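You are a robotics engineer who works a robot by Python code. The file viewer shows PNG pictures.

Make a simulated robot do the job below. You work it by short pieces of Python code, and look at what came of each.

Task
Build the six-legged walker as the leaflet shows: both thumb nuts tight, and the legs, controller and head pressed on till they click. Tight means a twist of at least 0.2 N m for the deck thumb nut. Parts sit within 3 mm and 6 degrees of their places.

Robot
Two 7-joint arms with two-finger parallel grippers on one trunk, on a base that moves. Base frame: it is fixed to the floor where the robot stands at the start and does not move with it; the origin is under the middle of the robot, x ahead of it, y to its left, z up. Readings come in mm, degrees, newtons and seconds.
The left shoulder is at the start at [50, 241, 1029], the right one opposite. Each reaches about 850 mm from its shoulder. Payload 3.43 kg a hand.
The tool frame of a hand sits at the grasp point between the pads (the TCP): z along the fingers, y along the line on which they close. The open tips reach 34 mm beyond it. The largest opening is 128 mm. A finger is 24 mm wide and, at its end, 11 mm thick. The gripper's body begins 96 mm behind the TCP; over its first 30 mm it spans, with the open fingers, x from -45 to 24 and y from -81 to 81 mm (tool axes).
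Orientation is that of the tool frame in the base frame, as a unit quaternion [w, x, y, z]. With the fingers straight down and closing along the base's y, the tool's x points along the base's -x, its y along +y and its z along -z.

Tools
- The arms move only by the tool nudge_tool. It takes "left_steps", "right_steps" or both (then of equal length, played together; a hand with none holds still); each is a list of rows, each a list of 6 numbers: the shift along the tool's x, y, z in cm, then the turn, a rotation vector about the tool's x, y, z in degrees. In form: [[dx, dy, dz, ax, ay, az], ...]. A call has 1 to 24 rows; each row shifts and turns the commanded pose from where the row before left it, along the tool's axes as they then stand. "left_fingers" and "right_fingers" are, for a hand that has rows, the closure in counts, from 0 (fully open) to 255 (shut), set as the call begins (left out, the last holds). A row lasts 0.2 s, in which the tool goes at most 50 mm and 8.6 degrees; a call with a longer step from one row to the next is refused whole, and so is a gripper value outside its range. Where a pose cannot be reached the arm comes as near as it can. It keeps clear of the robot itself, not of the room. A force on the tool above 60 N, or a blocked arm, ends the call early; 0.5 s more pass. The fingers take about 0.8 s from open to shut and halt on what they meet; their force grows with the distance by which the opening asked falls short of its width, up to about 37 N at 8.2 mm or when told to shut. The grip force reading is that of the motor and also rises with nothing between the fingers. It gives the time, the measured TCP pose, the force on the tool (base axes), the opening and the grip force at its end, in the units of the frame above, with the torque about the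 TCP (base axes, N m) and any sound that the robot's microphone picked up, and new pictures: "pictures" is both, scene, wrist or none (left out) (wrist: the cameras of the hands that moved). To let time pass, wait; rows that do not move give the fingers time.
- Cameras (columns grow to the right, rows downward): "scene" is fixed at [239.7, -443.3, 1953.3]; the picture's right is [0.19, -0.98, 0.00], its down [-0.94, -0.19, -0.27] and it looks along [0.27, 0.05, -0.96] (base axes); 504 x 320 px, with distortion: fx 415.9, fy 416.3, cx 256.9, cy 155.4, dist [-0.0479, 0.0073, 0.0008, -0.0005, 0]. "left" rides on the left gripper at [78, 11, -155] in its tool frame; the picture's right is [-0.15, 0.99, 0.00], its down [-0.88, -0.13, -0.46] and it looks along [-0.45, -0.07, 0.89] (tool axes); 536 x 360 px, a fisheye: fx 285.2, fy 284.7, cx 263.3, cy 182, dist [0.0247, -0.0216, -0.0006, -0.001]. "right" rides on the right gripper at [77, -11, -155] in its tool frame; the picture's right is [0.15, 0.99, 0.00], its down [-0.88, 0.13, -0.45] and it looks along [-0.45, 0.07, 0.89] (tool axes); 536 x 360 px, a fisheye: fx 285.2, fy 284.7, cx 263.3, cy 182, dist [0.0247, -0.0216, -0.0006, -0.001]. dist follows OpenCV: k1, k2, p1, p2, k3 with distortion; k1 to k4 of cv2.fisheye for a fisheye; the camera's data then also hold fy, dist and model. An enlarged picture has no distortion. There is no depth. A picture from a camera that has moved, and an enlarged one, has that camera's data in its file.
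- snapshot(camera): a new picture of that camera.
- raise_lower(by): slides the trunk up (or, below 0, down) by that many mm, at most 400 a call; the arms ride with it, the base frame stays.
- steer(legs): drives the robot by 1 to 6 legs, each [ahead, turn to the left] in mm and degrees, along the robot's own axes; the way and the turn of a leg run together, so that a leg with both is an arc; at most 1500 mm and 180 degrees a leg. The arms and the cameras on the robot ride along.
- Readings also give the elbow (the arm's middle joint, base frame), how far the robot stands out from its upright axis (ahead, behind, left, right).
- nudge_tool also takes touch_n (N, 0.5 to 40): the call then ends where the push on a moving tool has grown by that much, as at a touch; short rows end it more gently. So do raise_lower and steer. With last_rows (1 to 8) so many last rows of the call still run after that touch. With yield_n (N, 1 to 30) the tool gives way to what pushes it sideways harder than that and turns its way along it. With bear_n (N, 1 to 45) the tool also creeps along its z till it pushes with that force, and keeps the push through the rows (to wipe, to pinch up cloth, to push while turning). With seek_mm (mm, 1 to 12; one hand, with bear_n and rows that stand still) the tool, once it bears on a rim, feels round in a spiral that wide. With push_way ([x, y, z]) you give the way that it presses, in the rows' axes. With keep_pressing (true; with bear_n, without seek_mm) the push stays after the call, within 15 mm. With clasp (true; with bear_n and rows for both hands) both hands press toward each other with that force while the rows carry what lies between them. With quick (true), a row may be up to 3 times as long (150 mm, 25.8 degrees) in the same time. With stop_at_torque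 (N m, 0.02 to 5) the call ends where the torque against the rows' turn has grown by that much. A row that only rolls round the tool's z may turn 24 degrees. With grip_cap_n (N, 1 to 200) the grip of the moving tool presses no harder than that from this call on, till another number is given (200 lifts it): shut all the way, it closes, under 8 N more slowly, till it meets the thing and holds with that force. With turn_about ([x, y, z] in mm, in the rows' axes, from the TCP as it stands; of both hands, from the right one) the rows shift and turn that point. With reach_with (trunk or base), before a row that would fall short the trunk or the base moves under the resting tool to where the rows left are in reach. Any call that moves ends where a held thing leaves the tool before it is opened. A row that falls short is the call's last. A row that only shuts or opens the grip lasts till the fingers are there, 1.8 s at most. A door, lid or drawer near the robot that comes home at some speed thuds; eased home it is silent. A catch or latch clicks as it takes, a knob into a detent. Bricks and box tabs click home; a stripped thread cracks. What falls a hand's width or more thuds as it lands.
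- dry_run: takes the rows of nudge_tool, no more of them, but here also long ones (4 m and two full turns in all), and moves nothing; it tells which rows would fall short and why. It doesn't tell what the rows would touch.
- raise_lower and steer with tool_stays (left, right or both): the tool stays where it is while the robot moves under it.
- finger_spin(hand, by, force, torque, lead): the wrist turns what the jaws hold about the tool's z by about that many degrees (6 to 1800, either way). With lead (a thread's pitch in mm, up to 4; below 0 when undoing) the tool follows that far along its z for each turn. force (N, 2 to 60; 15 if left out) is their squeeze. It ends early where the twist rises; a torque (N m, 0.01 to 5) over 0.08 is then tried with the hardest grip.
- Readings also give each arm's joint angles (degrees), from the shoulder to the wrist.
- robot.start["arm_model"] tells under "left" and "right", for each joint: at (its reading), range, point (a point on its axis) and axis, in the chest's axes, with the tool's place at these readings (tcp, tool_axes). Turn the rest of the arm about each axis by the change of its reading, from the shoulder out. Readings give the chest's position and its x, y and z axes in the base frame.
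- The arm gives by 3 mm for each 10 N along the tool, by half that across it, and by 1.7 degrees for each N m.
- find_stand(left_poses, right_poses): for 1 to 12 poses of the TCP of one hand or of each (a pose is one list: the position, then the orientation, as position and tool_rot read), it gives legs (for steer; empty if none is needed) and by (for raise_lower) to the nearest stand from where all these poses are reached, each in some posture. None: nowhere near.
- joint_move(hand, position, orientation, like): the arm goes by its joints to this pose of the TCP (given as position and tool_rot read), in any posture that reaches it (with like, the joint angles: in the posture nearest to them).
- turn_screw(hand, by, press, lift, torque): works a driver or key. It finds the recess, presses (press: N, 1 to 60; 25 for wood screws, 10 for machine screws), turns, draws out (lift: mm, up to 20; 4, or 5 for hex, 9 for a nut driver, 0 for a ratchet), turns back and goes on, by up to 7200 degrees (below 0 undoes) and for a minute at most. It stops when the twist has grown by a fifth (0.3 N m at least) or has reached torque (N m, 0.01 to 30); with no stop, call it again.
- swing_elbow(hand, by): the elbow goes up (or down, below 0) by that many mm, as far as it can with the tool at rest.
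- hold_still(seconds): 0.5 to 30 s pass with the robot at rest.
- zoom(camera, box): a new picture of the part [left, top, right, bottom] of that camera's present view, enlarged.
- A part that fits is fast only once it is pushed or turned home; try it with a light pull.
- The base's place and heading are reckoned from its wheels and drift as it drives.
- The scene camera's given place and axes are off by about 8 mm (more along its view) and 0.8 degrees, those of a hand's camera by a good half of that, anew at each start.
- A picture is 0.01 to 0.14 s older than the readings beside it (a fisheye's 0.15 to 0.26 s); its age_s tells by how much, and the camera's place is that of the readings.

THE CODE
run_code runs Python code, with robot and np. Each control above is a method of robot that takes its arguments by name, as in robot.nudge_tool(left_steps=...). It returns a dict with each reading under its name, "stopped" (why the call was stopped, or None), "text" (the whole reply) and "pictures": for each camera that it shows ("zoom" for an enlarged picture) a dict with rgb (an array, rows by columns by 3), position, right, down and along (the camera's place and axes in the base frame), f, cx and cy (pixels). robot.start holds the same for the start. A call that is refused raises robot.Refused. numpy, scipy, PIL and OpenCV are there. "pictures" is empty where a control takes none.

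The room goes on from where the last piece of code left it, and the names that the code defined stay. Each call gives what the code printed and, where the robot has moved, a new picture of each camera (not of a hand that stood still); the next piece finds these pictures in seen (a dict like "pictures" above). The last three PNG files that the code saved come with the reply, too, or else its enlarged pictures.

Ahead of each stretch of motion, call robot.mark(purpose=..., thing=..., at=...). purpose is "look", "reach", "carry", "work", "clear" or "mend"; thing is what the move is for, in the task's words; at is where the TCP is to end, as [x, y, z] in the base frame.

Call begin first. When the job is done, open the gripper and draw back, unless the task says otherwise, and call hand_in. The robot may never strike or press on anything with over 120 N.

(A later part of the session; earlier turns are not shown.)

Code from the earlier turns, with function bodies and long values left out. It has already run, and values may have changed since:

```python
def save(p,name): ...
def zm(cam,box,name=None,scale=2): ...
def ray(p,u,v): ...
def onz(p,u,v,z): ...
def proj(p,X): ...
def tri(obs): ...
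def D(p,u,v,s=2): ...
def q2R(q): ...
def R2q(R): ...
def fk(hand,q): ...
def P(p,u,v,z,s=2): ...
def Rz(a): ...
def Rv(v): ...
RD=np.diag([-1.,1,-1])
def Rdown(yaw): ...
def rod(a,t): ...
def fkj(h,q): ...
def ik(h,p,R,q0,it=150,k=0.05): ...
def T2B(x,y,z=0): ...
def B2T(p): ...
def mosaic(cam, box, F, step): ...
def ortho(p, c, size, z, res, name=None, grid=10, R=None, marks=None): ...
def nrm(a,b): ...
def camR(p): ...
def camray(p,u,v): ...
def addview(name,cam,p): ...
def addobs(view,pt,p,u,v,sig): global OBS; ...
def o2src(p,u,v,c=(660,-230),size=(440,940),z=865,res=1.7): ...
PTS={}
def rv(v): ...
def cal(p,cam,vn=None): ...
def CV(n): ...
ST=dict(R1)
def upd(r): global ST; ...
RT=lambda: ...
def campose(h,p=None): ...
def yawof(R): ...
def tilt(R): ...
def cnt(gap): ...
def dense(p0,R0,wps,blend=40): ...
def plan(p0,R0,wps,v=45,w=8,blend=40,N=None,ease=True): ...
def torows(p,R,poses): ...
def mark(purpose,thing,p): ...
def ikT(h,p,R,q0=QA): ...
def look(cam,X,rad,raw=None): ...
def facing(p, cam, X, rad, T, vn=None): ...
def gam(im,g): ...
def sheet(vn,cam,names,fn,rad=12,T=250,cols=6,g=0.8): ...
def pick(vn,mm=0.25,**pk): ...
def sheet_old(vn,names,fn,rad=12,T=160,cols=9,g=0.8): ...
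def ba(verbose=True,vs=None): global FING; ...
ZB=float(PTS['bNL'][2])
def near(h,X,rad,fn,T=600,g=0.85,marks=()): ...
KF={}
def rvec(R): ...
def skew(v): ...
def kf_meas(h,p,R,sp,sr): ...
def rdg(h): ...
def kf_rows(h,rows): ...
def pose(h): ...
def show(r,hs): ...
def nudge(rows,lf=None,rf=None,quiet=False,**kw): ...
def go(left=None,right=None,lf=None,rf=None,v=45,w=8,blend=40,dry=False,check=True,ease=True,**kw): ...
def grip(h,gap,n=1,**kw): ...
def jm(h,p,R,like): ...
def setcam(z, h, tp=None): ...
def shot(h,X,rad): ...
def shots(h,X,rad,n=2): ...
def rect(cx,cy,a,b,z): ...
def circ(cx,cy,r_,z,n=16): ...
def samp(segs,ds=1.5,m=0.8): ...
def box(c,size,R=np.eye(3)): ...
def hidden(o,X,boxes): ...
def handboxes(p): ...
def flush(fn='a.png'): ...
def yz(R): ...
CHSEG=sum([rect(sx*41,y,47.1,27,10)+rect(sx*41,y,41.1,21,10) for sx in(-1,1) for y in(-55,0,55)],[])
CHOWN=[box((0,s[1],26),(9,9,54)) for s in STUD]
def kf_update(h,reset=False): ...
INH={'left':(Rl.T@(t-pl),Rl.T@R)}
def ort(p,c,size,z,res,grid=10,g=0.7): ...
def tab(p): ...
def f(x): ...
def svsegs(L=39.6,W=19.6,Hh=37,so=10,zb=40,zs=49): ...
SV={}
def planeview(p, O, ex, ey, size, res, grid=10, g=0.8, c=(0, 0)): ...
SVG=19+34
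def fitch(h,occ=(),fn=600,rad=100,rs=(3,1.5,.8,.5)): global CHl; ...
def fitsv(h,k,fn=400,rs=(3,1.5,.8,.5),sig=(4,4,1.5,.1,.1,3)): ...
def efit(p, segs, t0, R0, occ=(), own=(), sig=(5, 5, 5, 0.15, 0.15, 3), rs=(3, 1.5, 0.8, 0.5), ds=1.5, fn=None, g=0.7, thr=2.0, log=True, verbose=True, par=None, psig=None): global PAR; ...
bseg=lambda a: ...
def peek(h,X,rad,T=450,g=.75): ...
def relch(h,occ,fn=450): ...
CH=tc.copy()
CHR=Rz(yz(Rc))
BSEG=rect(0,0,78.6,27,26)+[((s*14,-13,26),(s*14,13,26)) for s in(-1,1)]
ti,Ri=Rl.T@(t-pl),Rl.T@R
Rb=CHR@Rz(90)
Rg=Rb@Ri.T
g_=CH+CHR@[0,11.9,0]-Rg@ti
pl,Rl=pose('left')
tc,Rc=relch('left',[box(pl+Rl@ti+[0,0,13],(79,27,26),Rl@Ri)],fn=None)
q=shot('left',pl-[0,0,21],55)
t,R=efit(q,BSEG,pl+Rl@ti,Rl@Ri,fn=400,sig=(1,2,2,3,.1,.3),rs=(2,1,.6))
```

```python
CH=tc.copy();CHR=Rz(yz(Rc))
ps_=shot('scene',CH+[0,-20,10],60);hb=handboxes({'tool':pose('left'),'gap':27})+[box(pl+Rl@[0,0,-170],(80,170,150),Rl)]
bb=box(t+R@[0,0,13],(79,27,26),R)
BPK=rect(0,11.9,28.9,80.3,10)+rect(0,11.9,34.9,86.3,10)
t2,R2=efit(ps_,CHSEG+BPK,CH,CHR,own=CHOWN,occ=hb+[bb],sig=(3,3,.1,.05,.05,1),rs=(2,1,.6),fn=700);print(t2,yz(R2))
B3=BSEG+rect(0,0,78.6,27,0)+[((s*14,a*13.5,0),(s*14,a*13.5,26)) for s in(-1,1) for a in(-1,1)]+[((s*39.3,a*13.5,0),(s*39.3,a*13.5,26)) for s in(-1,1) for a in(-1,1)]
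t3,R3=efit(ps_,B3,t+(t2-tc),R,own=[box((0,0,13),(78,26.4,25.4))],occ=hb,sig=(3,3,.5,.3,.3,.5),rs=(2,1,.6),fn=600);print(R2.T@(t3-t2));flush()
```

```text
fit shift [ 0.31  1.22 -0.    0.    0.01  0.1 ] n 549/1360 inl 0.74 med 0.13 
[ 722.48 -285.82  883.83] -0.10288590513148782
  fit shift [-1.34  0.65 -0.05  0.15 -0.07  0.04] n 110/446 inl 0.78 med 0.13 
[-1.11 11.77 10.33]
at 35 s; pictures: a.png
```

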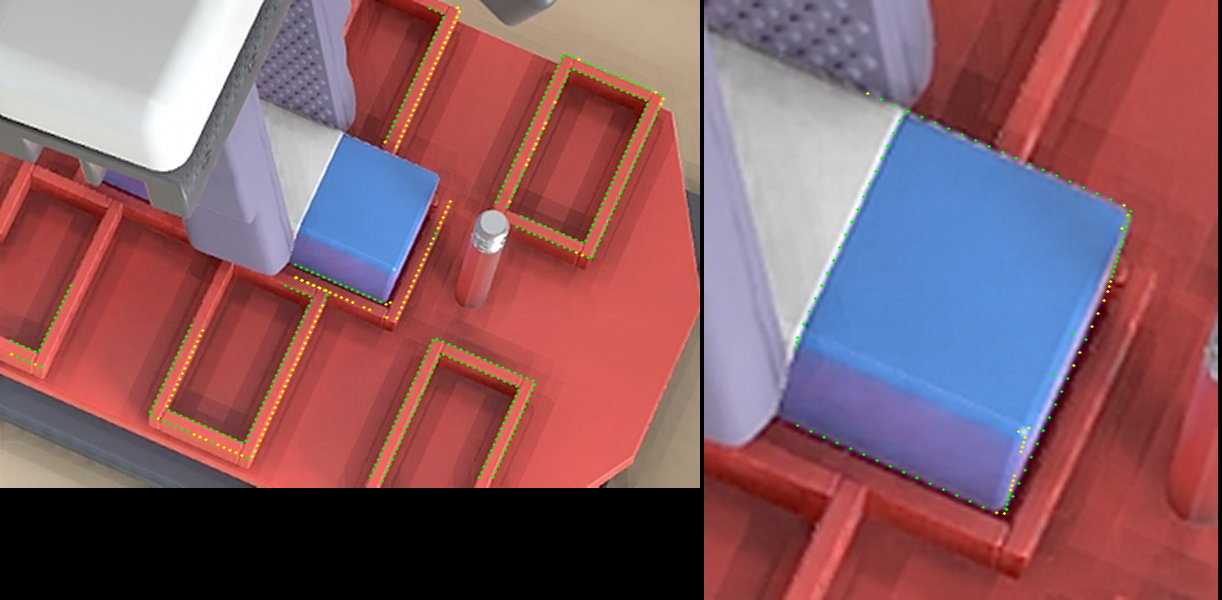

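```python
R2T=tab(CV('R2'))
t4,R4=efit(R2T,lambda a:sum([rect(sx*a[0],y*55,a[1]+2*a[3],a[2]+2*a[3],10)+rect(sx*a[0],y*55,a[1],a[2],10) for sx in(-1,1) for y in(-1,0,1)],[]),np.array([763.3,-283.6,883.3]),Rz(0),own=CHOWN,par=[41,41.1,21,3],psig=[1,1,1,1],rs=(1,.7,.5),sig=(3,3,3,.1,.1,1))
pk=[box((sx*41,y,5),(47,27,10)) for sx in(-1,1) for y in(-55,0,55)]
efit(R2T,lambda a:rect(0,a[0],a[1],a[2],a[3])+rect(0,a[0],a[1]+6,a[2]+6,a[3]),t4,R4,own=CHOWN+pk,par=[11.9,29,80.6,8],psig=[1,1,1,2],rs=(1,.7,.5),sig=(.01,.01,.01,.01,.01,.01),fn=900)
efit(R2T,lambda a:circ(0,a[0],a[2],a[3],20)+circ(0,a[1],a[2],a[3],20),t4,R4,par=[69,-45,3.2,53.6],psig=[1,1,1,2],rs=(1,.7,.5),sig=(.01,.01,.01,.01,.01,.01),fn=700)
flush()
```

```text
fit shift [-0.19 -0.03  0.74 -0.   -0.02  0.07] n 1026/1056 inl 0.85 med 0.07 [40.99 40.97 20.96  2.99]
  fit shift [-0.  0.  0.  0.  0. -0.] n 277/304 inl 0.87 med 0.05 [12.06 28.95 80.82  8.06]
  fit shift [-0. -0. -0.  0. -0. -0.] n 39/40 inl 0.90 med 0.09 [ 68.84 -45.11   3.12  52.9 ]
at 35 s; pictures: a.png
```

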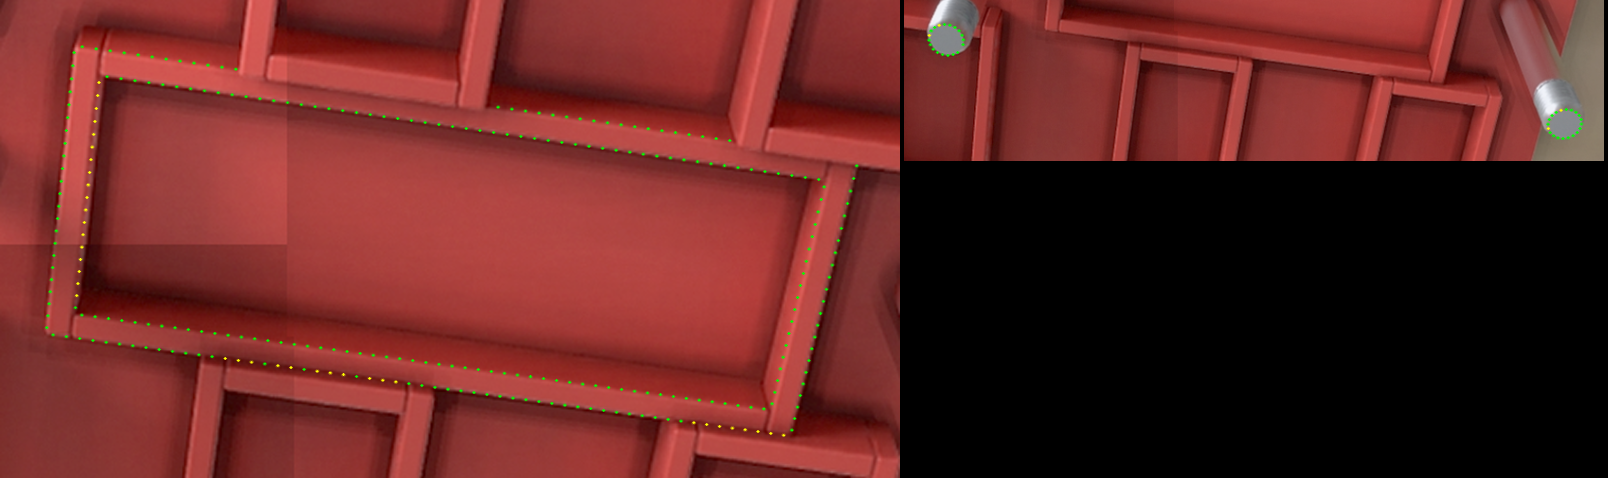

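```python
q1=peek('left',CH+[0,-26,16],22,600,g=.9);q3=peek('scene',CH+[-3,-25,12],22,600,g=.9);q4=peek('scene',CH+[-14,45,15],22,400,g=.9);flush()
pl,Rl=pose('left');print('bottom by grip',pl+Rl@[0,0,27]-[0,0,20]-CH)
```

```text
bottom by grip [ 0.38 11.26  7.33]
at 35 s; pictures: a.png
```

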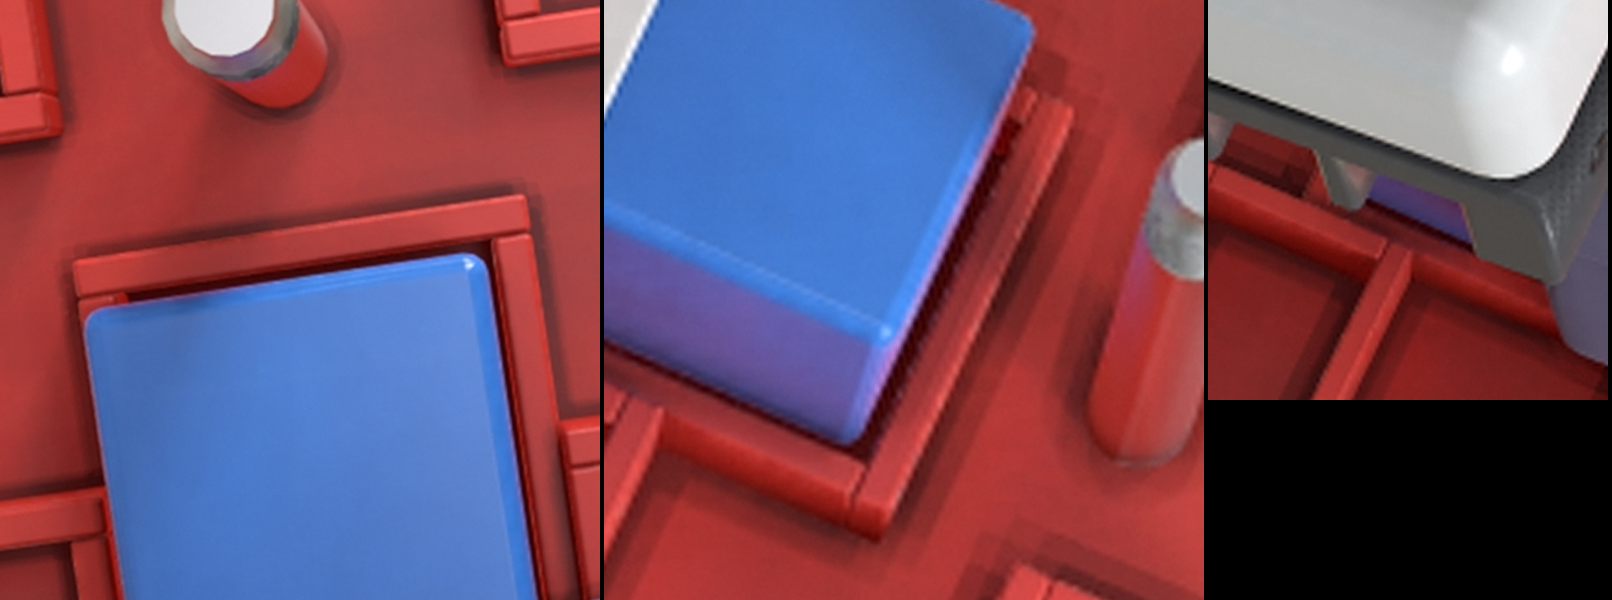

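```python
pl,Rl=pose('left')
mark('carry','battery',pl+[0,-1,-8])
r=go(left=[(pl+[-0.2,-0.9,0.3],Rl,0),(pl+[-0.2,-0.9,-11],Rl)],v=1.8,ease=False,check=False,touch_n=6)
pl,Rl=pose('left');tc,Rc=relch('left',[box(pl+Rl@ti+[0,0,13],(80,27,26),Rl@Ri)],fn=None)
print('bottom by grip',pl+Rl@[0,0,27]-[0,0,20]-tc)
q3=peek('scene',CH+[-3,-25,12],30,400,g=.9);flush()
```

```text
left p [ 722.3  -271.32  932.96] yaw 90.08 tilt [  0.14 -10.06] inn [-0.   0.6  6.2  0.1 -0.1  0.1] F [-0.2  0.8  0.3] T [-0.02  0.03  0.01] gap 27.0 grip 36.9 q [ 105   16 -109   87  -71   67  -24]
  t 36.8 stopped stopped in row 6 (left hand): the force on the tool changed by as much as was asked; the commanded pose now lies on the row's line, as far along as the tool got ["stopped in row 6 (left hand): the force on the tool changed by as much as was asked; the commanded pose now lies on the row's line, as far along as the tool got"]
  fit shift [-0.1   0.78 -0.25  0.09  0.05 -0.06] n 655/1056 inl 0.77 med 0.13 
chassis [ 722.07 -286.26  883.58] [ 0.09  0.05 -0.26]
bottom by grip [ 0.3  10.19  2.8 ]
at 37 s; pictures: scene, left, a.png
```

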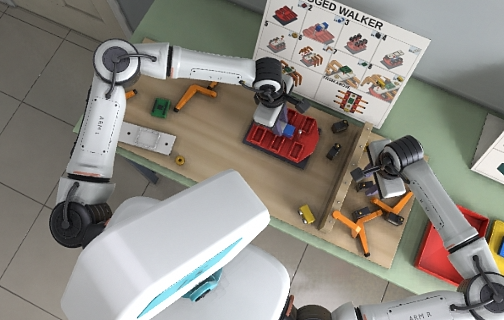

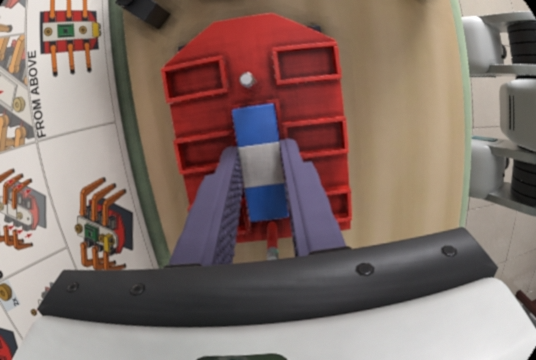

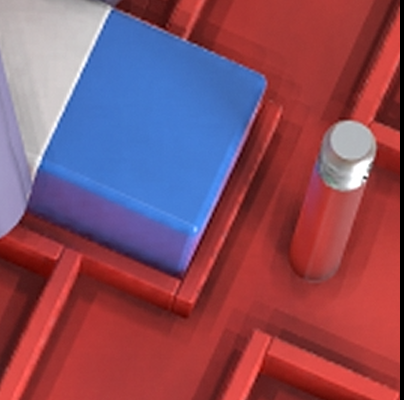

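```python
CH=tc.copy();CHR=Rz(yz(Rc));CHSEG=sum([rect(sx*41,y,47,27,10)+rect(sx*41,y,41,21,10) for sx in(-1,1) for y in(-55,0,55)],[])
STUD=[np.array([0,69,53.]),np.array([0,-45,53.])]
pl,Rl=pose('left')
mark('clear','battery',pl);grip('left',36)
PLACED=[box((0,12,13),(28,80,26))]
ph=SV['s1'][0]+[0,0,SVG+40];Rh=Rdown(SV['s1'][1])
pg=SV['s4'][0]+[0,0,SVG];Rg=Rdown(SV['s4'][1]-180)
mark('reach','servo',pg)
r=go(left=[(pl+[0,0,80],Rdown(90),25),(ph+[0,-20,80],Rh,50),(ph,Rh)],right=[(pg+[0,0,25],Rg,10),(pg,Rg)],v=45)
ts,ys,_=fitsv('right','s4',sig=(3,3,.6,.1,.1,2));pr_,Rr_=pose('right');print('in tool',Rr_.T@(ts-pr_),ys-180-yawof(Rr_))
t1,y1,_=fitsv('left','s1',sig=(3,3,.6,.1,.1,2));peek('scene',CH+[0,0,12],70,500);flush()
```

```text
left p [ 722.39 -272.08  933.04] yaw 90.04 tilt [  0.14 -10.05] inn [ 0.2 -1.5  0.2  0.  -0.  -0.1] F [-1.  -0.5  0.3] T [0. 0. 0.] gap 36.2 grip 0.0 q [ 105   16 -109   87  -71   67  -24]
  t 37.5 stopped None ['left_mean force: [-0.26, 0.7, 0.43]', 'right_mean force: [-0.19, -0.28, -0.16]']
left p [771.32 198.88 926.19] yaw 68.74 tilt [0.03 0.02] inn [-2.8 -0.5 -0.5  0.1 -0.1  0.4] F [ 0.8  0.8 -0.2] T [ 0.03 -0.02  0.01] gap 36.2 grip 0.1 q [ 106   58 -115   68  -78   82 -103]
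right p [ 679.06 -548.98  886.62] yaw -54.15 tilt [-0.14  0.07] inn [-0.5  1.1  0.6  0.1  0.3 -0. ] F [-0.  -0.7 -0.5] T [-0.02  0.03  0.  ] gap 35.7 grip 0.1 q [ 101   55 -111  108  -87   77  -76]
  t 41.1 stopped None []
  fit shift [-0.98 -0.53  0.21 -0.01 -0.02 -1.22] n 228/286 inl 0.78 med 0.10 
s4 [ 678.37 -550.05  833.56] 124.6547945428925
in tool [-0.59 -1.12 53.06] -1.1970612861189025
  fit shift [ 1.06 -0.09  0.19 -0.02 -0.03 -0.08] n 228/286 inl 0.60 med 0.19 
s1 [774.24 198.94 833.52] 68.49893190537743
at 41 s; pictures: scene, right, left, a.png
```

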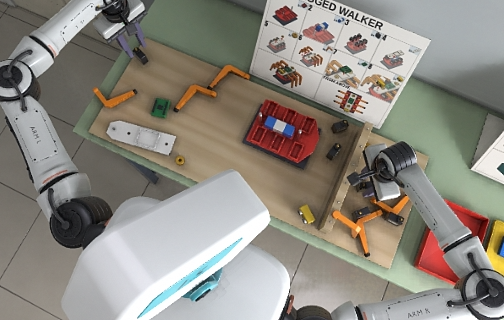

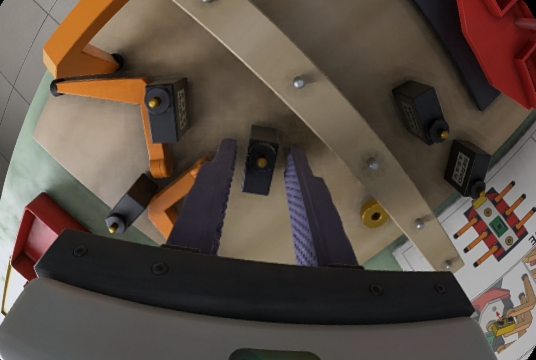

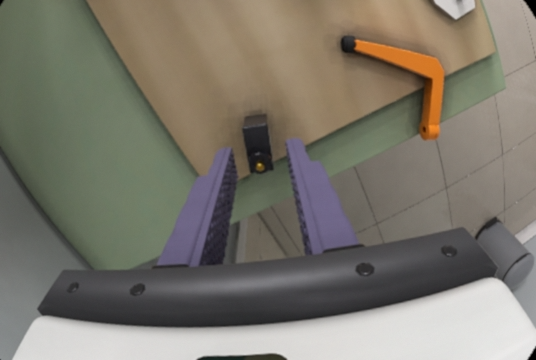

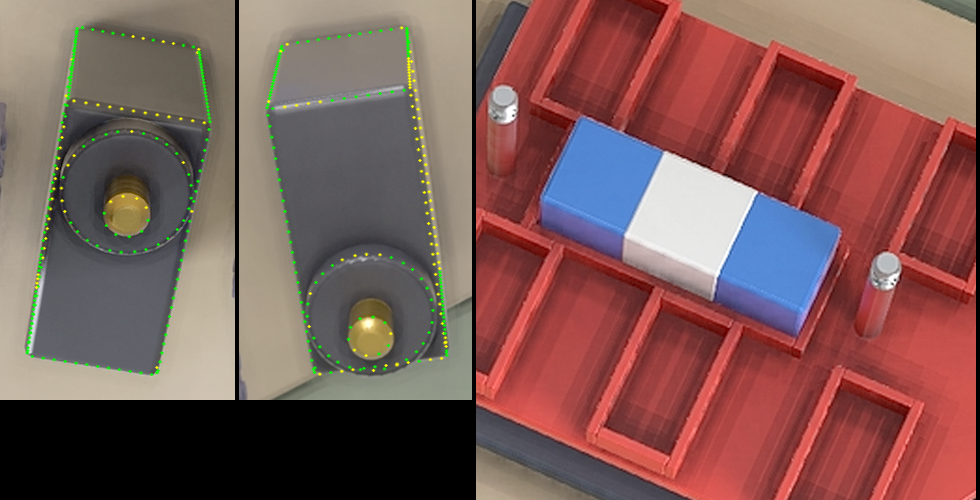

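```python
def rbox(c,size,r_,cam):
    # silhouette edges of a rounded box seen from cam (object frame)
    c=np.array(c,float);hs=np.array(size,float)/2-r_;S=[];E=np.eye(3)
    for a in range(3):
        b,d=(a+1)%3,(a+2)%3
        for sb in(-1,1):
            for sd in(-1,1):
                m=c+sb*hs[b]*E[b]+sd*hs[d]*E[d];m0=c+sb*(hs[b]+r_*.7)*E[b]+sd*(hs[d]+r_*.7)*E[d];v=cam-m0
                key=(a,sb,sd)
                if RB_FIX is not None: sil=key in RB_FIX
                else:
                    sil=(v[b]*sb)*(v[d]*sd)<0
                    if sil: RB_SET.add(key)
                if sil:
                    n=np.cross(E[a],v);n/=np.linalg.norm(n);n*=np.sign(n@(sb*E[b]+sd*E[d]))
                    S.append((m+r_*n-(hs[a]-.5)*E[a],m+r_*n+(hs[a]-.5)*E[a]))
    return S
RB_FIX=None;RB_SET=set()
SVP=[40,20,36,1.0,10,40,49,8.8]
def svmodel(cam,a=None):
    a=SVP if a is None else a
    return rbox((0,0,a[2]/2),a[:3],a[3],cam)+circ(a[4],0,a[7],a[5]-.3)+circ(a[4],0,2.95,a[6]-1.2,10)
def svown(): return [box((0,0,18),(38.5,18.5,35)),box((SVP[4],0,38),(13,13,3.4))]
def fitsv(h,t0,R0,fn=400,rs=(2.5,1.5,.8,.5),sig=(3,3,.6,.1,.1,2),p=None,occ=(),free=False):
    global RB_FIX,RB_SET
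    if p is None: p=shot(h,t0+[0,0,25],38)
    cam=R0.T@(p['position']-t0);RB_FIX=None;RB_SET=set();S=svmodel(cam);RB_FIX=set(RB_SET)
    kw=dict(par=SVP,psig=[.7,.7,.7,.01,.7,.7,.7,.3]) if free else {}
    t,R=efit(p,(lambda a:svmodel(cam,a)) if free else S,t0,R0,own=svown(),occ=occ,sig=sig,fn=fn,g=.55,rs=rs,ds=1.0,**kw);RB_FIX=None
    return t,R
fitsv('right',ts,Rz(ys),free=True,sig=(3,3,.3,.1,.1,2));fitsv('left',t1,Rz(y1),free=True,sig=(3,3,.3,.1,.1,2))
mark('reach','servo',pr_)
nudge({'right':[[-0.03,-0.11,0,0,0,1.0]]},rf=0)
pr_,Rr_=pose('right')
t,R=fitsv('right',ts,Rr_@RD.T@Rz(180),free=True,sig=(3,3,.3,.1,.1,2));print(Rr_.T@(t-pr_),yz(R)-yawof(Rr_));flush()
```

```text
fit shift [ 0.27 -0.14 -0.01  0.   -0.01 -0.28] n 210/210 inl 0.94 med 0.07 [39.84 19.38 35.75  1.    9.89 40.09 48.99  9.  ]
  fit shift [ 0.03 -0.34  0.01 -0.01 -0.02  0.12] n 209/210 inl 0.86 med 0.06 [40.18 19.2  35.87  1.   10.43 40.24 48.97  9.01]
right p [ 678.44 -549.8   886.69] yaw -55.16 tilt [-0.11 -0.07] inn [ 0.3  0.3  0.1 -0.4 -0.1 -0. ] F [ 0.3  0.4 -0.1] T [-0.02  0.01  0.  ] gap 18.7 grip 37.3 q [ 101   56 -111  108  -88   77  -74]
  t 41.8 stopped None []
  fit shift [-0.06  0.01  0.    0.01 -0.   -0.04] n 114/210 inl 0.89 med 0.04 [39.98 19.54 35.84  1.    9.7  40.16 49.03  8.98]
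[-0.12 -0.13 53.12] 179.9609547820379
at 42 s; pictures: scene, right, a.png
```

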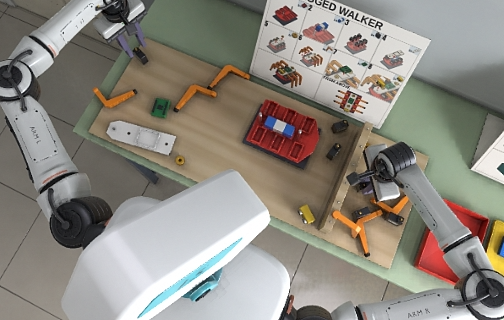

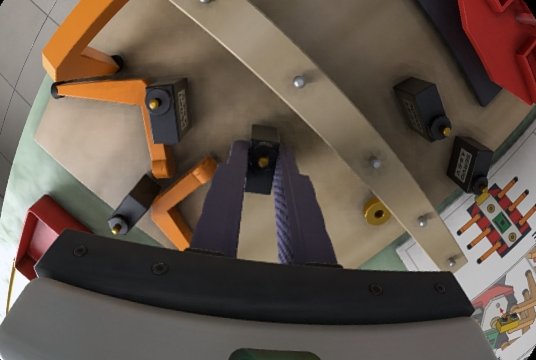

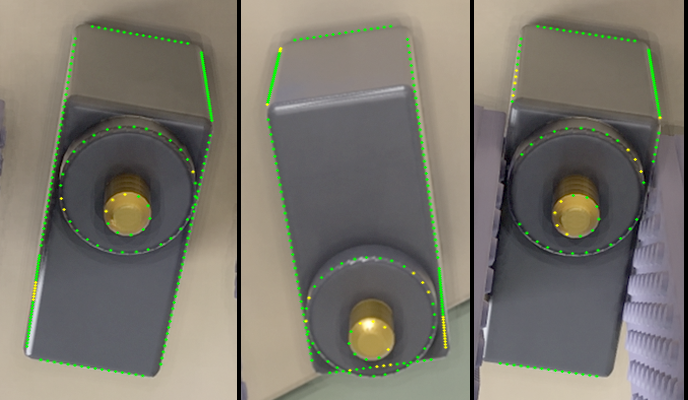

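```python
SVP=[40,19.5,35.9,1.0,10,40.1,49,9.0]
INH['right']=(Rr_.T@(t-pr_),Rr_.T@R)
def ideal(h):  # pads square the part up
    ti,Ri=INH[h];s=np.sign(Ri[0,0]);INH[h]=(ti,Ri)
def toolfor(h,t,R):
    ti,Ri=INH[h];Rg=R@Ri.T;return t-Rg@ti,Rg
def pocket(sx,y,z=0,t=None,R=None):
    t=CH if t is None else t;R=CHR if R is None else R
    return t+R@[sx*41,y,z],Rz(yz(R)+(0 if sx>0 else 180))
t1,R1_=fitsv('left',t1,Rz(y1),fn=None);SV['s1']=(t1,yz(R1_))
g_,Rg=toolfor('right',*pocket(-1,0,15))
pg=t1+[0,0,SVG];Rh=Rdown(yz(R1_))
mark('carry','servo',g_)
r=go(right=[(np.r_[pr_[:2],1015],Rr_,35),(np.r_[g_[:2],1015],Rg,35),(g_,Rg)],left=[(pg+[0,0,25],Rh,10),(pg,Rh)],v=40)
def held(h):
    p,R=pose(h);ti,Ri=INH[h];return p+R@ti,R@Ri
def measure_sv(h,sx,y,fn=450):
    global CH,CHR
    t,R=held(h);p=shots(h,CH+[sx*15,y*.3,10],95)
    tc,Rc=efit(p,CHSEG,CH,CHR,own=CHOWN+PLACED,occ=[box(t+[0,0,22],(42,21,46),R)],fn=fn,sig=(3,3,3,.3,.3,1.5))
    t,R=fitsv(h,t,R,sig=(1,1,.15,.15,.3,.3),rs=(1.5,.8,.5),fn=fn and 350);p_,R_=pose(h);INH[h]=(R_.T@(t-p_),R_.T@R)
    tp,Rp=pocket(sx,y,0,tc,Rc);d=Rc.T@(t-tp);dr=rvec(R@(Rc@Rz(0 if sx>0 else 180)).T)
    print('chassis',tc,rvec(Rc),'| in tool',INH[h][0],'| off pocket',d,dr);CH=tc;CHR=Rz(yz(Rc));return d,dr
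d,dr=measure_sv('right',-1,0);flush()
```

```text
fit shift [-0.4  -0.66  0.04 -0.02 -0.02 -0.27] n 207/208 inl 0.65 med 0.15 
left p [773.58 198.08 886.81] yaw 68.29 tilt [0.03 0.03] inn [-0.3 -0.8  0.5  0.1 -0.1  0.3] F [ 0.5 -0.1  0.4] T [-0.02 -0.01 -0.01] gap 36.2 grip 0.0 q [ 100   57 -116   67  -78   77 -104]
right p [ 679.84 -286.14  951.87] yaw -0.19 tilt [ 0.08 -0.01] inn [-2.7 -0.6  0.5 -0.  -0.3  0. ] F [-0.7  0.3  0.4] T [-0.02 -0.01 -0.01] gap 18.7 grip 37.3 q [ 103   14 -100   93  -78   82 -103]
  t 44.8 stopped None []
  fit shift [-0.13  0.09 -1.68  0.07  0.02  0.11] n 448/1056 inl 0.88 med 0.07 
  fit shift [-0.13 -0.07  0.01 -0.02  0.16 -0.  ] n 112/208 inl 0.76 med 0.14 
chassis [ 721.94 -286.17  881.9 ] [ 0.07  0.02 -0.15] | in tool [ 0.01 -0.2  53.11] | off pocket [-1.04 -0.28 16.84] [-0.1   0.06 -0.08]
at 45 s; pictures: scene, right, left, a.png
```

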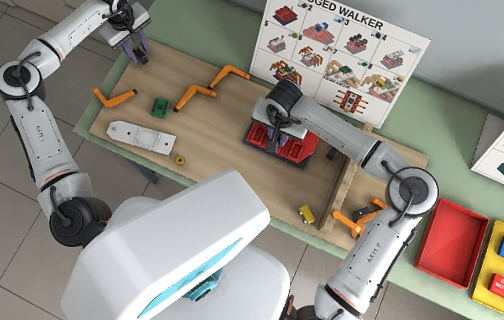

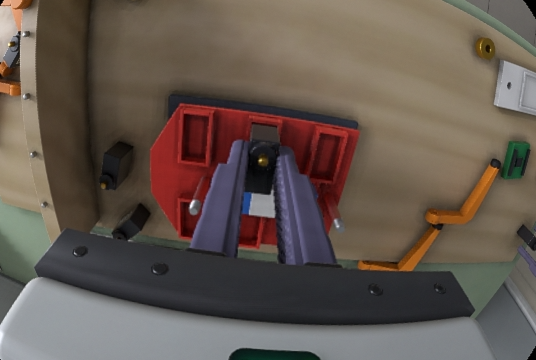

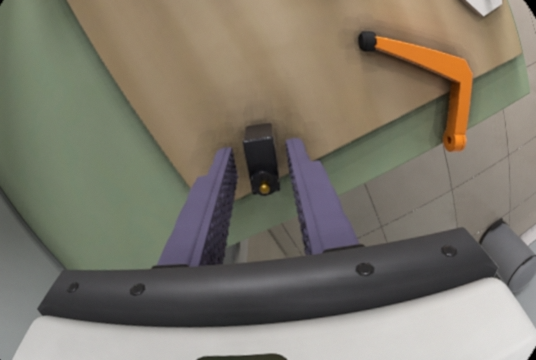

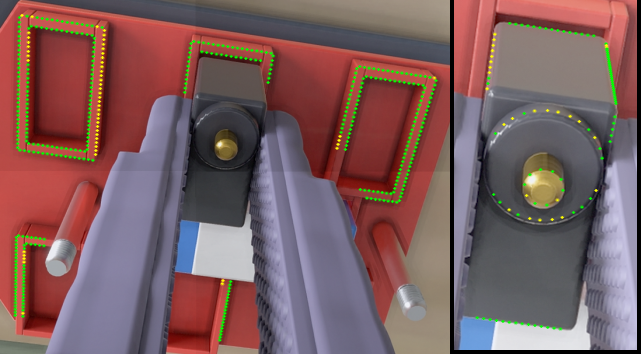

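```python
def lower(h,d,dr,zrim=10,zend=-2,tn=6,thing='servo',v=4):
    p,R=pose(h);t,_=held(h);Rn=rv([0,0,-dr[2]])@R;c=p-CHR@[d[0],d[1],0]
    mark('carry',thing,c-[0,0,d[2]])
    w=[(c-[0,0,max(d[2]-zrim-2.5,-0.3)],Rn,0),(c-[0,0,d[2]-zend],Rn)]
    P1=plan(p,R,w[:1],v,4,ease=False);P2=plan(*P1[-1],w[1:],v,4,ease=False)
    r=nudge({h:torows(p,R,P1+P2)},touch_n=tn,quiet=True);p,R=pose(h)
    print('stopped' if r['stopped'] else 'no touch',p,B2T(ST[h+'_ft_force']),[l for l in r['text'].split('\n') if 'sound' in l or 'click' in l or 'heard' in l]);return r
lower('right',d,dr)
d,dr=measure_sv('right',-1,0);flush()
```

```text
stopped [ 679.79 -285.7   937.31] [-0.46 -0.63  0.5 ] []
  fit shift [-1.59  0.2   1.66  0.08 -0.01  0.07] n 430/1056 inl 0.85 med 0.07 
  fit shift [ 0.06 -0.06  0.   -0.03  0.1   0.01] n 98/208 inl 0.89 med 0.18 
chassis [ 720.35 -285.97  883.57] [ 0.08 -0.01 -0.08] | in tool [-0.05 -0.26 53.11] | off pocket [ 0.69 -0.05  0.63] [-0.13  0.05 -0.14]
at 47 s; pictures: scene, right, a.png
```

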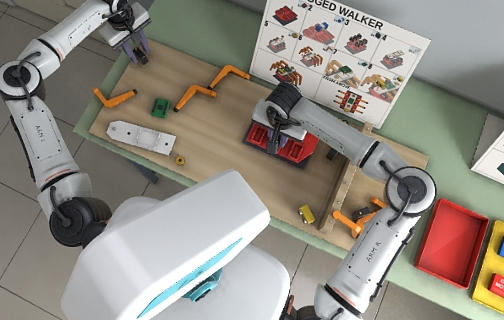

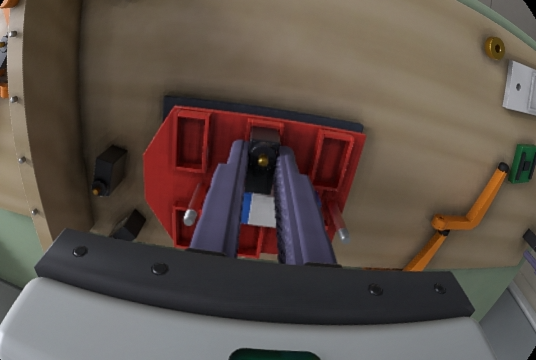

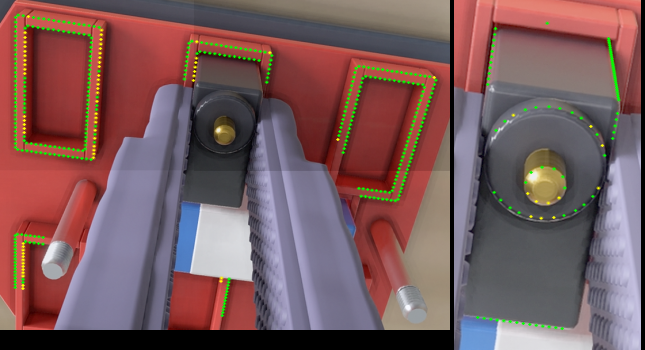

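```python
def svbox(sx,y): return [box((sx*41,y,18),(40,20,36)),box((sx*51,y,42),(18,18,14))]
def inhand_sv(h,t,R):
    p,Rt=pose(h);R0=Rt@RD.T@Rz(0 if abs(((yz(R)-yawof(Rt)+180)%360)-180)<90 else 180);ti=Rt.T@(t-p);ti[1]=0
    t,R=fitsv(h,p+Rt@ti,R0,sig=(1.5,1,.3,.1,.2,.3),rs=(2,1,.5),fn=300);INH[h]=(Rt.T@(t-p),Rt.T@R);print(h,'in tool',INH[h][0],yz(R)-yawof(Rt))
t1,R1_=fitsv('left',SV['s1'][0],Rz(SV['s1'][1]),fn=None);pl,Rl=pose('left');print(Rl.T@(t1-pl))
mark('reach','servo',pl)
nudge({'left':[[0]*6],'right':[[0]*6]},lf=0,rf=31)
PLACED+=svbox(-1,0)
inhand_sv('left',t1,R1_)
def lift_carry(h,g_,Rg,z=1015):
    p,R=pose(h);return [(np.r_[p[:2],z],R,35),(np.r_[g_[:2],z],Rg,30),(g_,Rg)]
g_,Rg=toolfor('left',*pocket(1,55,15))
ph=SV['s5'][0]+[0,0,SVG+40];Rh=Rdown(SV['s5'][1]-180)
mark('carry','servo',g_)
r=go(left=lift_carry('left',g_,Rg),right=lift_carry('right',ph,Rh),v=45)
d,dr=measure_sv('left',1,55)
t5,R5=fitsv('right',SV['s5'][0],Rz(SV['s5'][1]));print(t5,yz(R5));flush()
```

```text
fit shift [-0.92 -0.73 -0.   -0.02 -0.03  0.38] n 208/208 inl 0.86 med 0.09 
[ 0.76  0.43 53.25]
left p [773.54 197.94 886.95] yaw 68.33 tilt [0.04 0.05] inn [ 0.1 -0.6  0.5  0.1 -0.   0.2] F [0.  0.7 0.4] T [-0.01 -0.03  0.01] gap 19.1 grip 37.7 q [ 100   57 -116   67  -78   77 -104]
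right p [ 679.78 -285.72  937.31] yaw -0.22 tilt [ 0.25 -0.  ] inn [-0.  -0.  -0.   0.  -0.1 -0.1] F [-0.4 -0.4 -0.9] T [0.   0.02 0.02] gap 30.7 grip 0.0 q [ 101   14 -101   92  -80   81 -103]
  t 47.5 stopped None ['left_mean force: [0.42, 0.33, -0.25]', 'right_mean force: [0.01, 0.17, 0.32]']
  fit shift [ 0.03 -0.16  0.05 -0.01  0.01 -0.04] n 112/208 inl 0.76 med 0.12 
left in tool [ 0.78 -0.08 53.35] -0.03884842422232282
left p [ 762.2  -231.53  950.53] yaw -0.05 tilt [0.03 0.09] inn [ 0.1 -1.6 -3.3  0.3 -0.1 -0. ] F [ 0.   0.  -0.3] T [-0.01  0.01 -0.03] gap 19.1 grip 37.3 q [ 102   13 -104   75  -76   82 -120]
right p [ 608.21 -566.33  925.41] yaw -44.67 tilt [-0.03  0.05] inn [ 2.9 -0.2 -1.9  0.1  0.1  0.2] F [ 0.6 -0.6  0.4] T [ 0.02 -0.04 -0.01] gap 30.7 grip 0.0 q [ 104   68 -107  123  -87   84  -82]
  t 51.1 stopped None []
  fit shift [ 0.12 -0.63  2.36 -0.1  -0.01 -0.27] n 764/1056 inl 0.86 med 0.09 
  fit shift [ 0.01  0.07  0.02  0.02  0.09 -0.02] n 110/208 inl 0.76 med 0.11 
chassis [ 720.47 -286.6   885.93] [-0.1  -0.01 -0.35] | in tool [ 0.77 -0.01 53.33] | off pocket [-0.35  0.38 11.36] [0.21 0.09 0.24]
  fit shift [-2.53  0.04  0.1   0.    0.02 -0.14] n 208/208 inl 0.73 med 0.09 
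[ 604.22 -566.17  833.43] 135.10768019573447
at 51 s; pictures: scene, right, left, a.png
```

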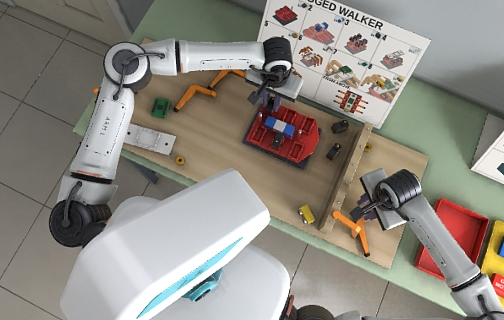

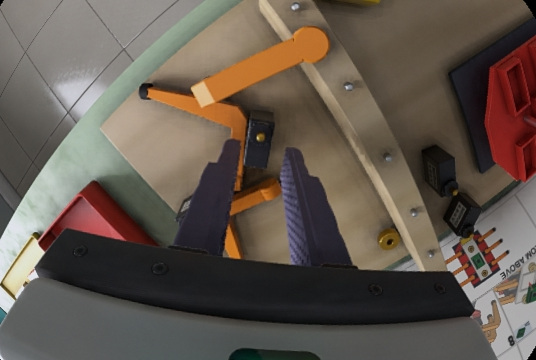

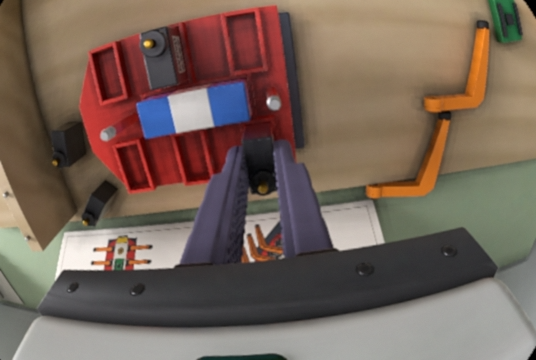

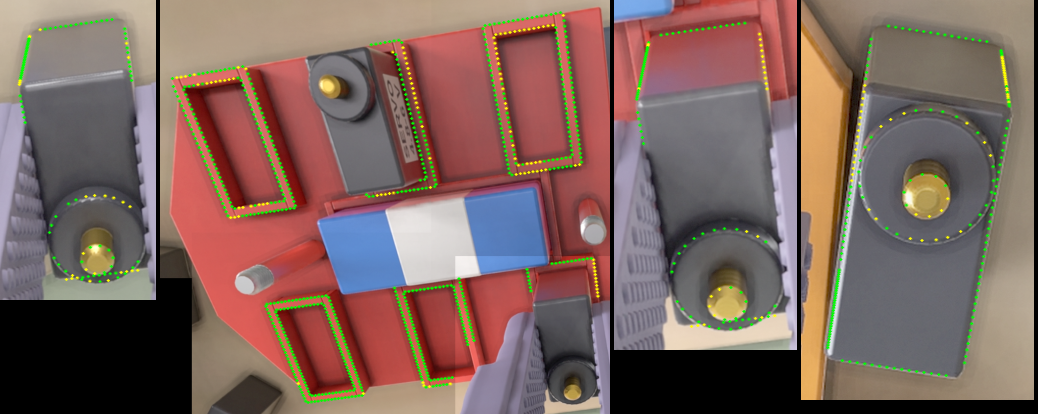

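```python
def kf_rows(h,rows):
    k=KF[h];p0=k['p'].copy()
    for r_ in rows: k['p']=k['p']+k['R']@np.array(r_[:3])*10;k['R']=k['R']@rv(r_[3:])
    F=np.eye(6);F[:3,3:]=-skew(k['p']-p0)*np.pi/180;L=min(1,np.linalg.norm(k['p']-p0)/200)
    k['P']=F@k['P']@F.T+np.diag([(0.15+1.2*L)**2]*3+[(0.01+0.06*L)**2]*3)
q=shot('left',CH+[0,12,15],55);tb=CH+CHR@[0,12,0];cam=CHR.T@(q['position']-tb)
RB_FIX=None;RB_SET=set();rbox((0,0,13),(27,80,26),1.2,cam);RB_FIX=set(RB_SET)
t,R=efit(q,lambda a:rbox((0,0,a[2]/2),a,1.2,cam),tb,CHR,occ=[box(CH+CHR@[0,12,4],(35,87,8))],own=[],sig=(.3,.3,.01,1,1,.3),par=[27,80,26],psig=[.4,.3,3],fn=500);RB_FIX=None
flush()
lower('left',d,dr)
d,dr=measure_sv('left',1,55,fn=None)
```

```text
fit shift [ 0.19  0.04  0.   -0.19  0.86  0.05] n 85/162 inl 0.85 med 0.10 [27.23 79.92 27.11]
no touch [ 762.71 -231.98  937.38] [-0.58  0.68  1.9 ] []
  fit shift [-0.06 -0.26 -2.73 -0.15 -0.05 -0.2 ] n 761/1056 inl 0.89 med 0.08 
  fit shift [0.23 0.03 0.01 0.02 0.01 0.  ] n 99/208 inl 0.70 med 0.13 
chassis [ 720.42 -286.86  883.2 ] [-0.15 -0.05 -0.56] | in tool [ 0.54  0.02 53.33] | off pocket [0.24 0.42 0.97] [0.31 0.13 0.24]
at 53 s; pictures: scene, left, a.png
```

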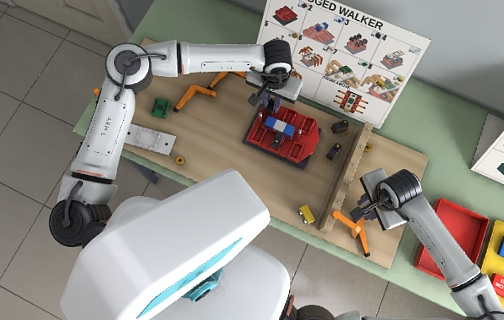

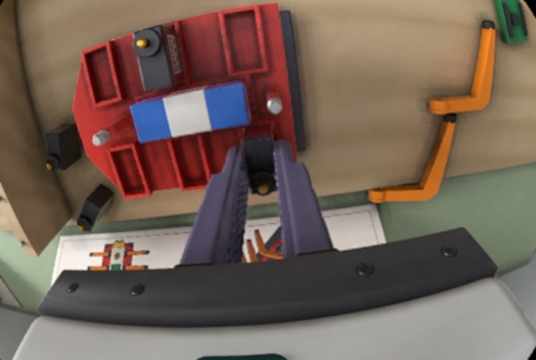

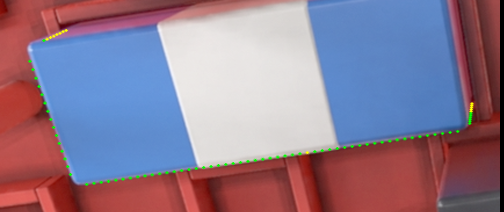

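```python
PLACED+=svbox(1,55)
mark('clear','servo',pose('left')[0]);grip('left',30)
dF,dR=B2T(PTS['dhF']),B2T(PTS['dhR']);dd=(dF-dR);dd[2]=0;dd/=np.linalg.norm(dd);DKyaw=float(np.degrees(np.arctan2(dd[1],dd[0])))
pdk=np.r_[(dF-17.5*dd)[:2],ZB+34+45]
pg=t5+[0,0,SVG+2];Rg=Rdown(yz(R5)-180);pl,Rl=pose('left')
mark('reach','servo and deck',pg)
go(left=[(pl+[0,0,60],Rl)],right=[(pg+[0,0,28],Rg,5),(pg,Rg)],v=22)
t5,R5=fitsv('right',t5,R5,fn=None);pr_,Rr_=pose('right');e=Rr_.T@(t5-pr_);print(e,yz(R5)-180-yawof(Rr_))
def close_on(h,e,dyaw=0,**kw):
    row=[e[0]/10 if abs(e[0])>1.5 else 0,e[1]/10 if abs(e[1])>.7 else 0,0,0,0,-dyaw if abs(dyaw)>1 else 0]
    return nudge({h:[row]},0,0,**kw)
close_on('right',e,yz(R5)-180-yawof(Rr_))
inhand_sv('right',t5,R5)
g_,Rg=toolfor('right',*pocket(-1,55,18))
mark('carry','servo',g_)
r=go(right=lift_carry('right',g_,Rg,1025),left=[(pdk+[40,-40,90],Rdown(DKyaw-10),50),(pdk,Rdown(DKyaw))],lf=76,v=45)
d,dr=measure_sv('right',-1,55);flush()
```

```text
left p [ 762.79 -231.98  937.16] yaw -0.23 tilt [0.03 0.16] inn [ 0.2  0.  -0.7  0.2 -0.   0.1] F [ 0.2 -0.7  0. ] T [ 0.02 -0.01  0.  ] gap 29.8 grip 0.1 q [ 101   13 -105   75  -76   81 -120]
  t 53.7 stopped None ['left_mean force: [0.23, 0.01, 1.11]', 'right_mean force: [0.07, -0.13, -0.05]']
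left p [ 762.78 -232.12  997.56] yaw -0.21 tilt [0.04 0.2 ] inn [-0.1 -0.3  1.   0.2 -0.1  0.1] F [ 0.6 -0.6  0.5] T [-0.02 -0.05  0.02] gap 29.8 grip 0.1 q [ 107   12 -102   73  -72   87 -121]
right p [ 604.7  -565.85  888.4 ] yaw -44.81 tilt [-0.05  0.02] inn [ 1.   0.9 -0.   0.1  0.2  0.3] F [0.8 0.3 0.5] T [-0.03  0.    0.01] gap 30.7 grip 0.1 q [ 103   68 -112  124  -92   79  -80]
  t 55.0 stopped None []
  fit shift [ 1.2   0.15  0.11 -0.01  0.02 -0.93] n 208/208 inl 0.97 med 0.07 
[-0.67  0.4  54.86] -1.0139194564568186
right p [ 604.84 -565.5   888.37] yaw -45.82 tilt [-0.05  0.04] inn [ 0.5  1.1 -0.1  0.1  0.   0. ] F [ 0.4 -0.1 -0.2] T [-0.   -0.04  0.01] gap 18.7 grip 37.0 q [ 103   68 -112  124  -92   79  -79]
  t 55.7 stopped None []
  fit shift [-0.34 -0.15  0.08  0.01  0.07  0.  ] n 112/208 inl 0.76 med 0.15 
right in tool [-0.71 -0.35 54.75] 180.0012253494503
left p [549.83  96.48 912.  ] yaw 98.46 tilt [ 0.07 -0.14] inn [ 0.1  0.9 -0.4 -0.3 -0.2 -0. ] F [0.6 0.1 0.3] T [ 0.01  0.   -0.02] gap 76.1 grip 0.0 q [ 115   92 -118  132  -92   88  -41]
right p [ 680.2  -231.12  956.9 ] yaw -0.70 tilt [0.1  0.03] inn [ 1.3  0.1  1.3 -0.1 -0.1 -0.4] F [-0.7  1.5  0.7] T [ 0.01 -0.01 -0.03] gap 18.7 grip 36.6 q [ 102    4  -98   83  -78   84 -102]
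  t 59.1 stopped None []
  fit shift [ 0.72  0.18 -0.16 -0.01 -0.04  0.57] n 514/1056 inl 0.92 med 0.11 
  fit shift [ 0.19  0.19  0.03 -0.02  0.11 -0.01] n 110/208 inl 0.91 med 0.18 
chassis [ 721.13 -286.68  883.03] [-0.01 -0.04  0.01] | in tool [-0.9  -0.16 54.72] | off pocket [ 1.09  0.43 19.19] [-0.03  0.11 -0.73]
at 59 s; pictures: scene, right, left, a.png
```

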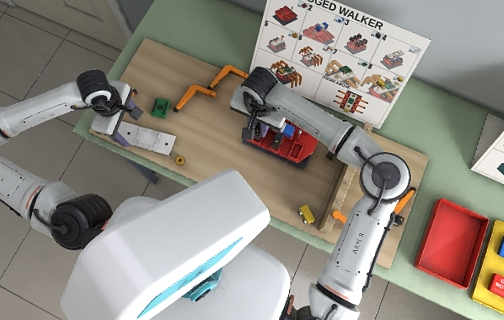

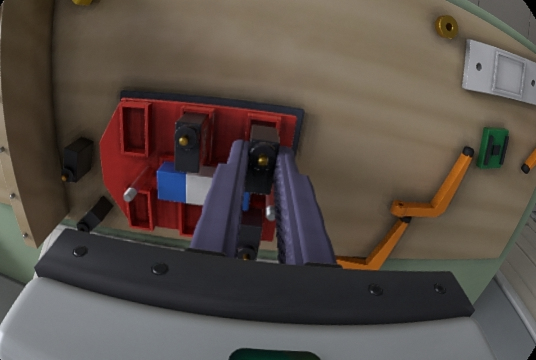

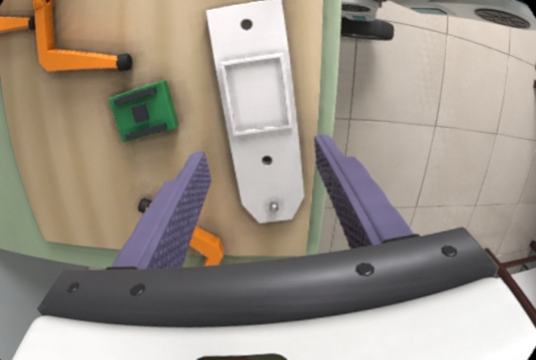

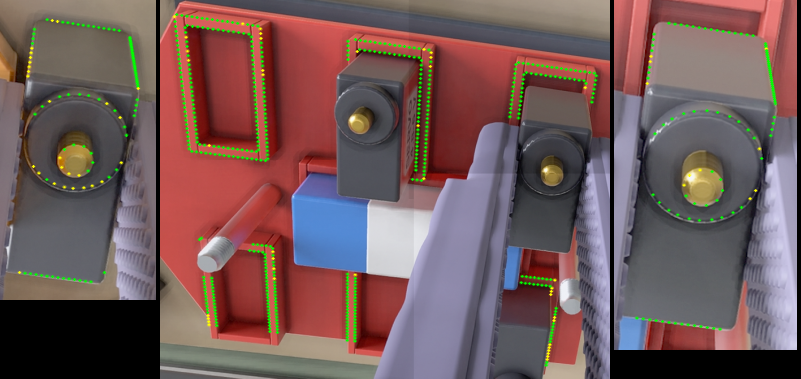

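```python
lower('right',d,dr,zend=-3)
d,dr=measure_sv('right',-1,55,fn=None)
assert d[2]<2
PLACED+=svbox(-1,55)
mark('clear','servo',pose('right')[0]);grip('right',31,quiet=True)
ph=SV['s6'][0]+[0,0,SVG+42];Rh=Rdown(SV['s6'][1])
mark('reach','servo',ph)
go(right=lift_carry('right',ph,Rh,1010))
t6,R6=fitsv('right',SV['s6'][0],Rz(SV['s6'][1]),rs=(4,2,1,.5));print(t6,yz(R6));flush()
```

```text
stopped [ 678.63 -232.71  939.67] [0.34 0.29 1.  ] []
  fit shift [-0.29 -0.86  1.49 -0.1   0.07 -0.24] n 403/1056 inl 0.86 med 0.11 
  fit shift [-0.08 -0.07  0.03 -0.02  0.09 -0.01] n 110/208 inl 0.92 med 0.16 
chassis [ 720.84 -287.54  884.53] [-0.1   0.07 -0.23] | in tool [-0.82 -0.23 54.7 ] | off pocket [-0.35 -0.47  0.5 ] [ 0.11 -0.09  0.13]
right p [ 630.5  -652.59  925.82] yaw -90.28 tilt [-0.19 -0.01] inn [ 0.7  0.7 -3.2 -0.1  0.4  0.3] F [0.  0.  0.1] T [-0.    0.02  0.  ] gap 30.6 grip 0.1 q [ 109   76 -111  113  -87   86  -54]
  t 65.3 stopped None []
  fit shift [-0.46 -0.36 -0.16  0.   -0.05 -2.64] n 206/208 inl 0.82 med 0.14 
[ 629.35 -653.49  833.17] -93.06246553242264
at 65 s; pictures: scene, right, a.png
```

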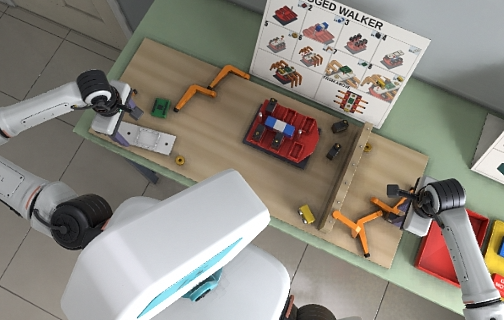

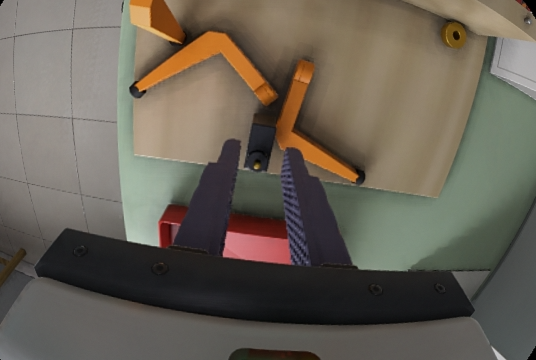

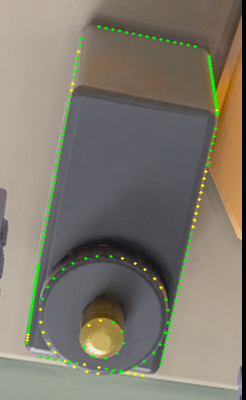

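```python
LV={}
LV['r_legs']=shots('right',[610,-610,840],110)
def fetch(h,t,R,flip,extra=0):
    pg=t+[0,0,SVG+extra];Rg=Rdown(yz(R)-flip)
    mark('reach','servo',pg)
    go(**{h:[(pg+[0,0,28],Rg,5),(pg,Rg)]},v=22,check=False)
    t,R=fitsv(h,t,R,fn=None);p,Rt=pose(h);e=Rt.T@(t-p);dy=(yz(R)-flip-yawof(Rt)+180)%360-180;print(e,dy)
    assert abs(e[1])<3 and abs(e[0])<4
    close_on(h,e,dy if abs(dy)>2 else 0);inhand_sv(h,t,R)
def bring(h,sx,y,z=1025):
    g_,Rg=toolfor(h,*pocket(sx,y,18));mark('carry','servo',g_)
    go(**{h:lift_carry(h,g_,Rg,z)});return measure_sv(h,sx,y)
fetch('right',t6,R6,0,2)
d,dr=bring('right',-1,-55);flush()
```

```text
right p [ 629.53 -653.21  888.54] yaw -93.07 tilt [-0.02  0.02] inn [ 0.4  0.6  0.7  0.1  0.1 -0. ] F [ 0.3 -1.4  0.6] T [-0.04  0.01 -0.01] gap 30.6 grip 0.1 q [ 107   76 -116  113  -90   80  -51]
  t 66.4 stopped None []
  fit shift [ 0.05  1.56 -0.11 -0.   -0.01  0.06] n 203/208 inl 0.91 med 0.04 
[ 1.25 -0.17 55.48] 0.06624507104731947
right p [ 629.59 -653.25  888.69] yaw -93.07 tilt [-0.03  0.04] inn [ 0.2 -0.1  0.5  0.   0.  -0. ] F [ 0.3 -0.8  1.5] T [-0.01 -0.04  0.03] gap 19.1 grip 37.0 q [ 107   76 -116  113  -90   80  -51]
  t 67.2 stopped None ['left_mean force: [0.25, -0.25, -0.1]', 'right_mean force: [-0.01, -0.05, -0.06]']
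  fit shift [-0.05 -0.97  0.06  0.01  0.04  0.06] n 110/208 inl 0.82 med 0.11 
right in tool [ 0.31  0.   55.58] 0.057030297464692126
right p [ 678.8  -342.84  958.99] yaw 179.72 tilt [-0.02 -0.07] inn [-0.7 -0.7  1.2 -0.1  0.   0. ] F [-0.1 -0.1 -0.4] T [ 0.04 -0.01  0.  ] gap 19.1 grip 36.6 q [ 112   21 -112   99  -71   75   71]
  t 71.0 stopped None []
  fit shift [-0.29  1.88 -2.3  -0.05 -0.11  0.15] n 601/1056 inl 0.81 med 0.08 
  fit shift [ 0.07  0.45  0.02  0.02 -0.11  0.03] n 114/208 inl 0.70 med 0.13 
chassis [ 720.56 -285.66  882.22] [-0.05 -0.11 -0.08] | in tool [ 0.38 -0.45 55.56] | off pocket [-0.28 -1.88 21.24] [ 0.04  0.   -0.12]
at 71 s; pictures: scene, right, a.png
```

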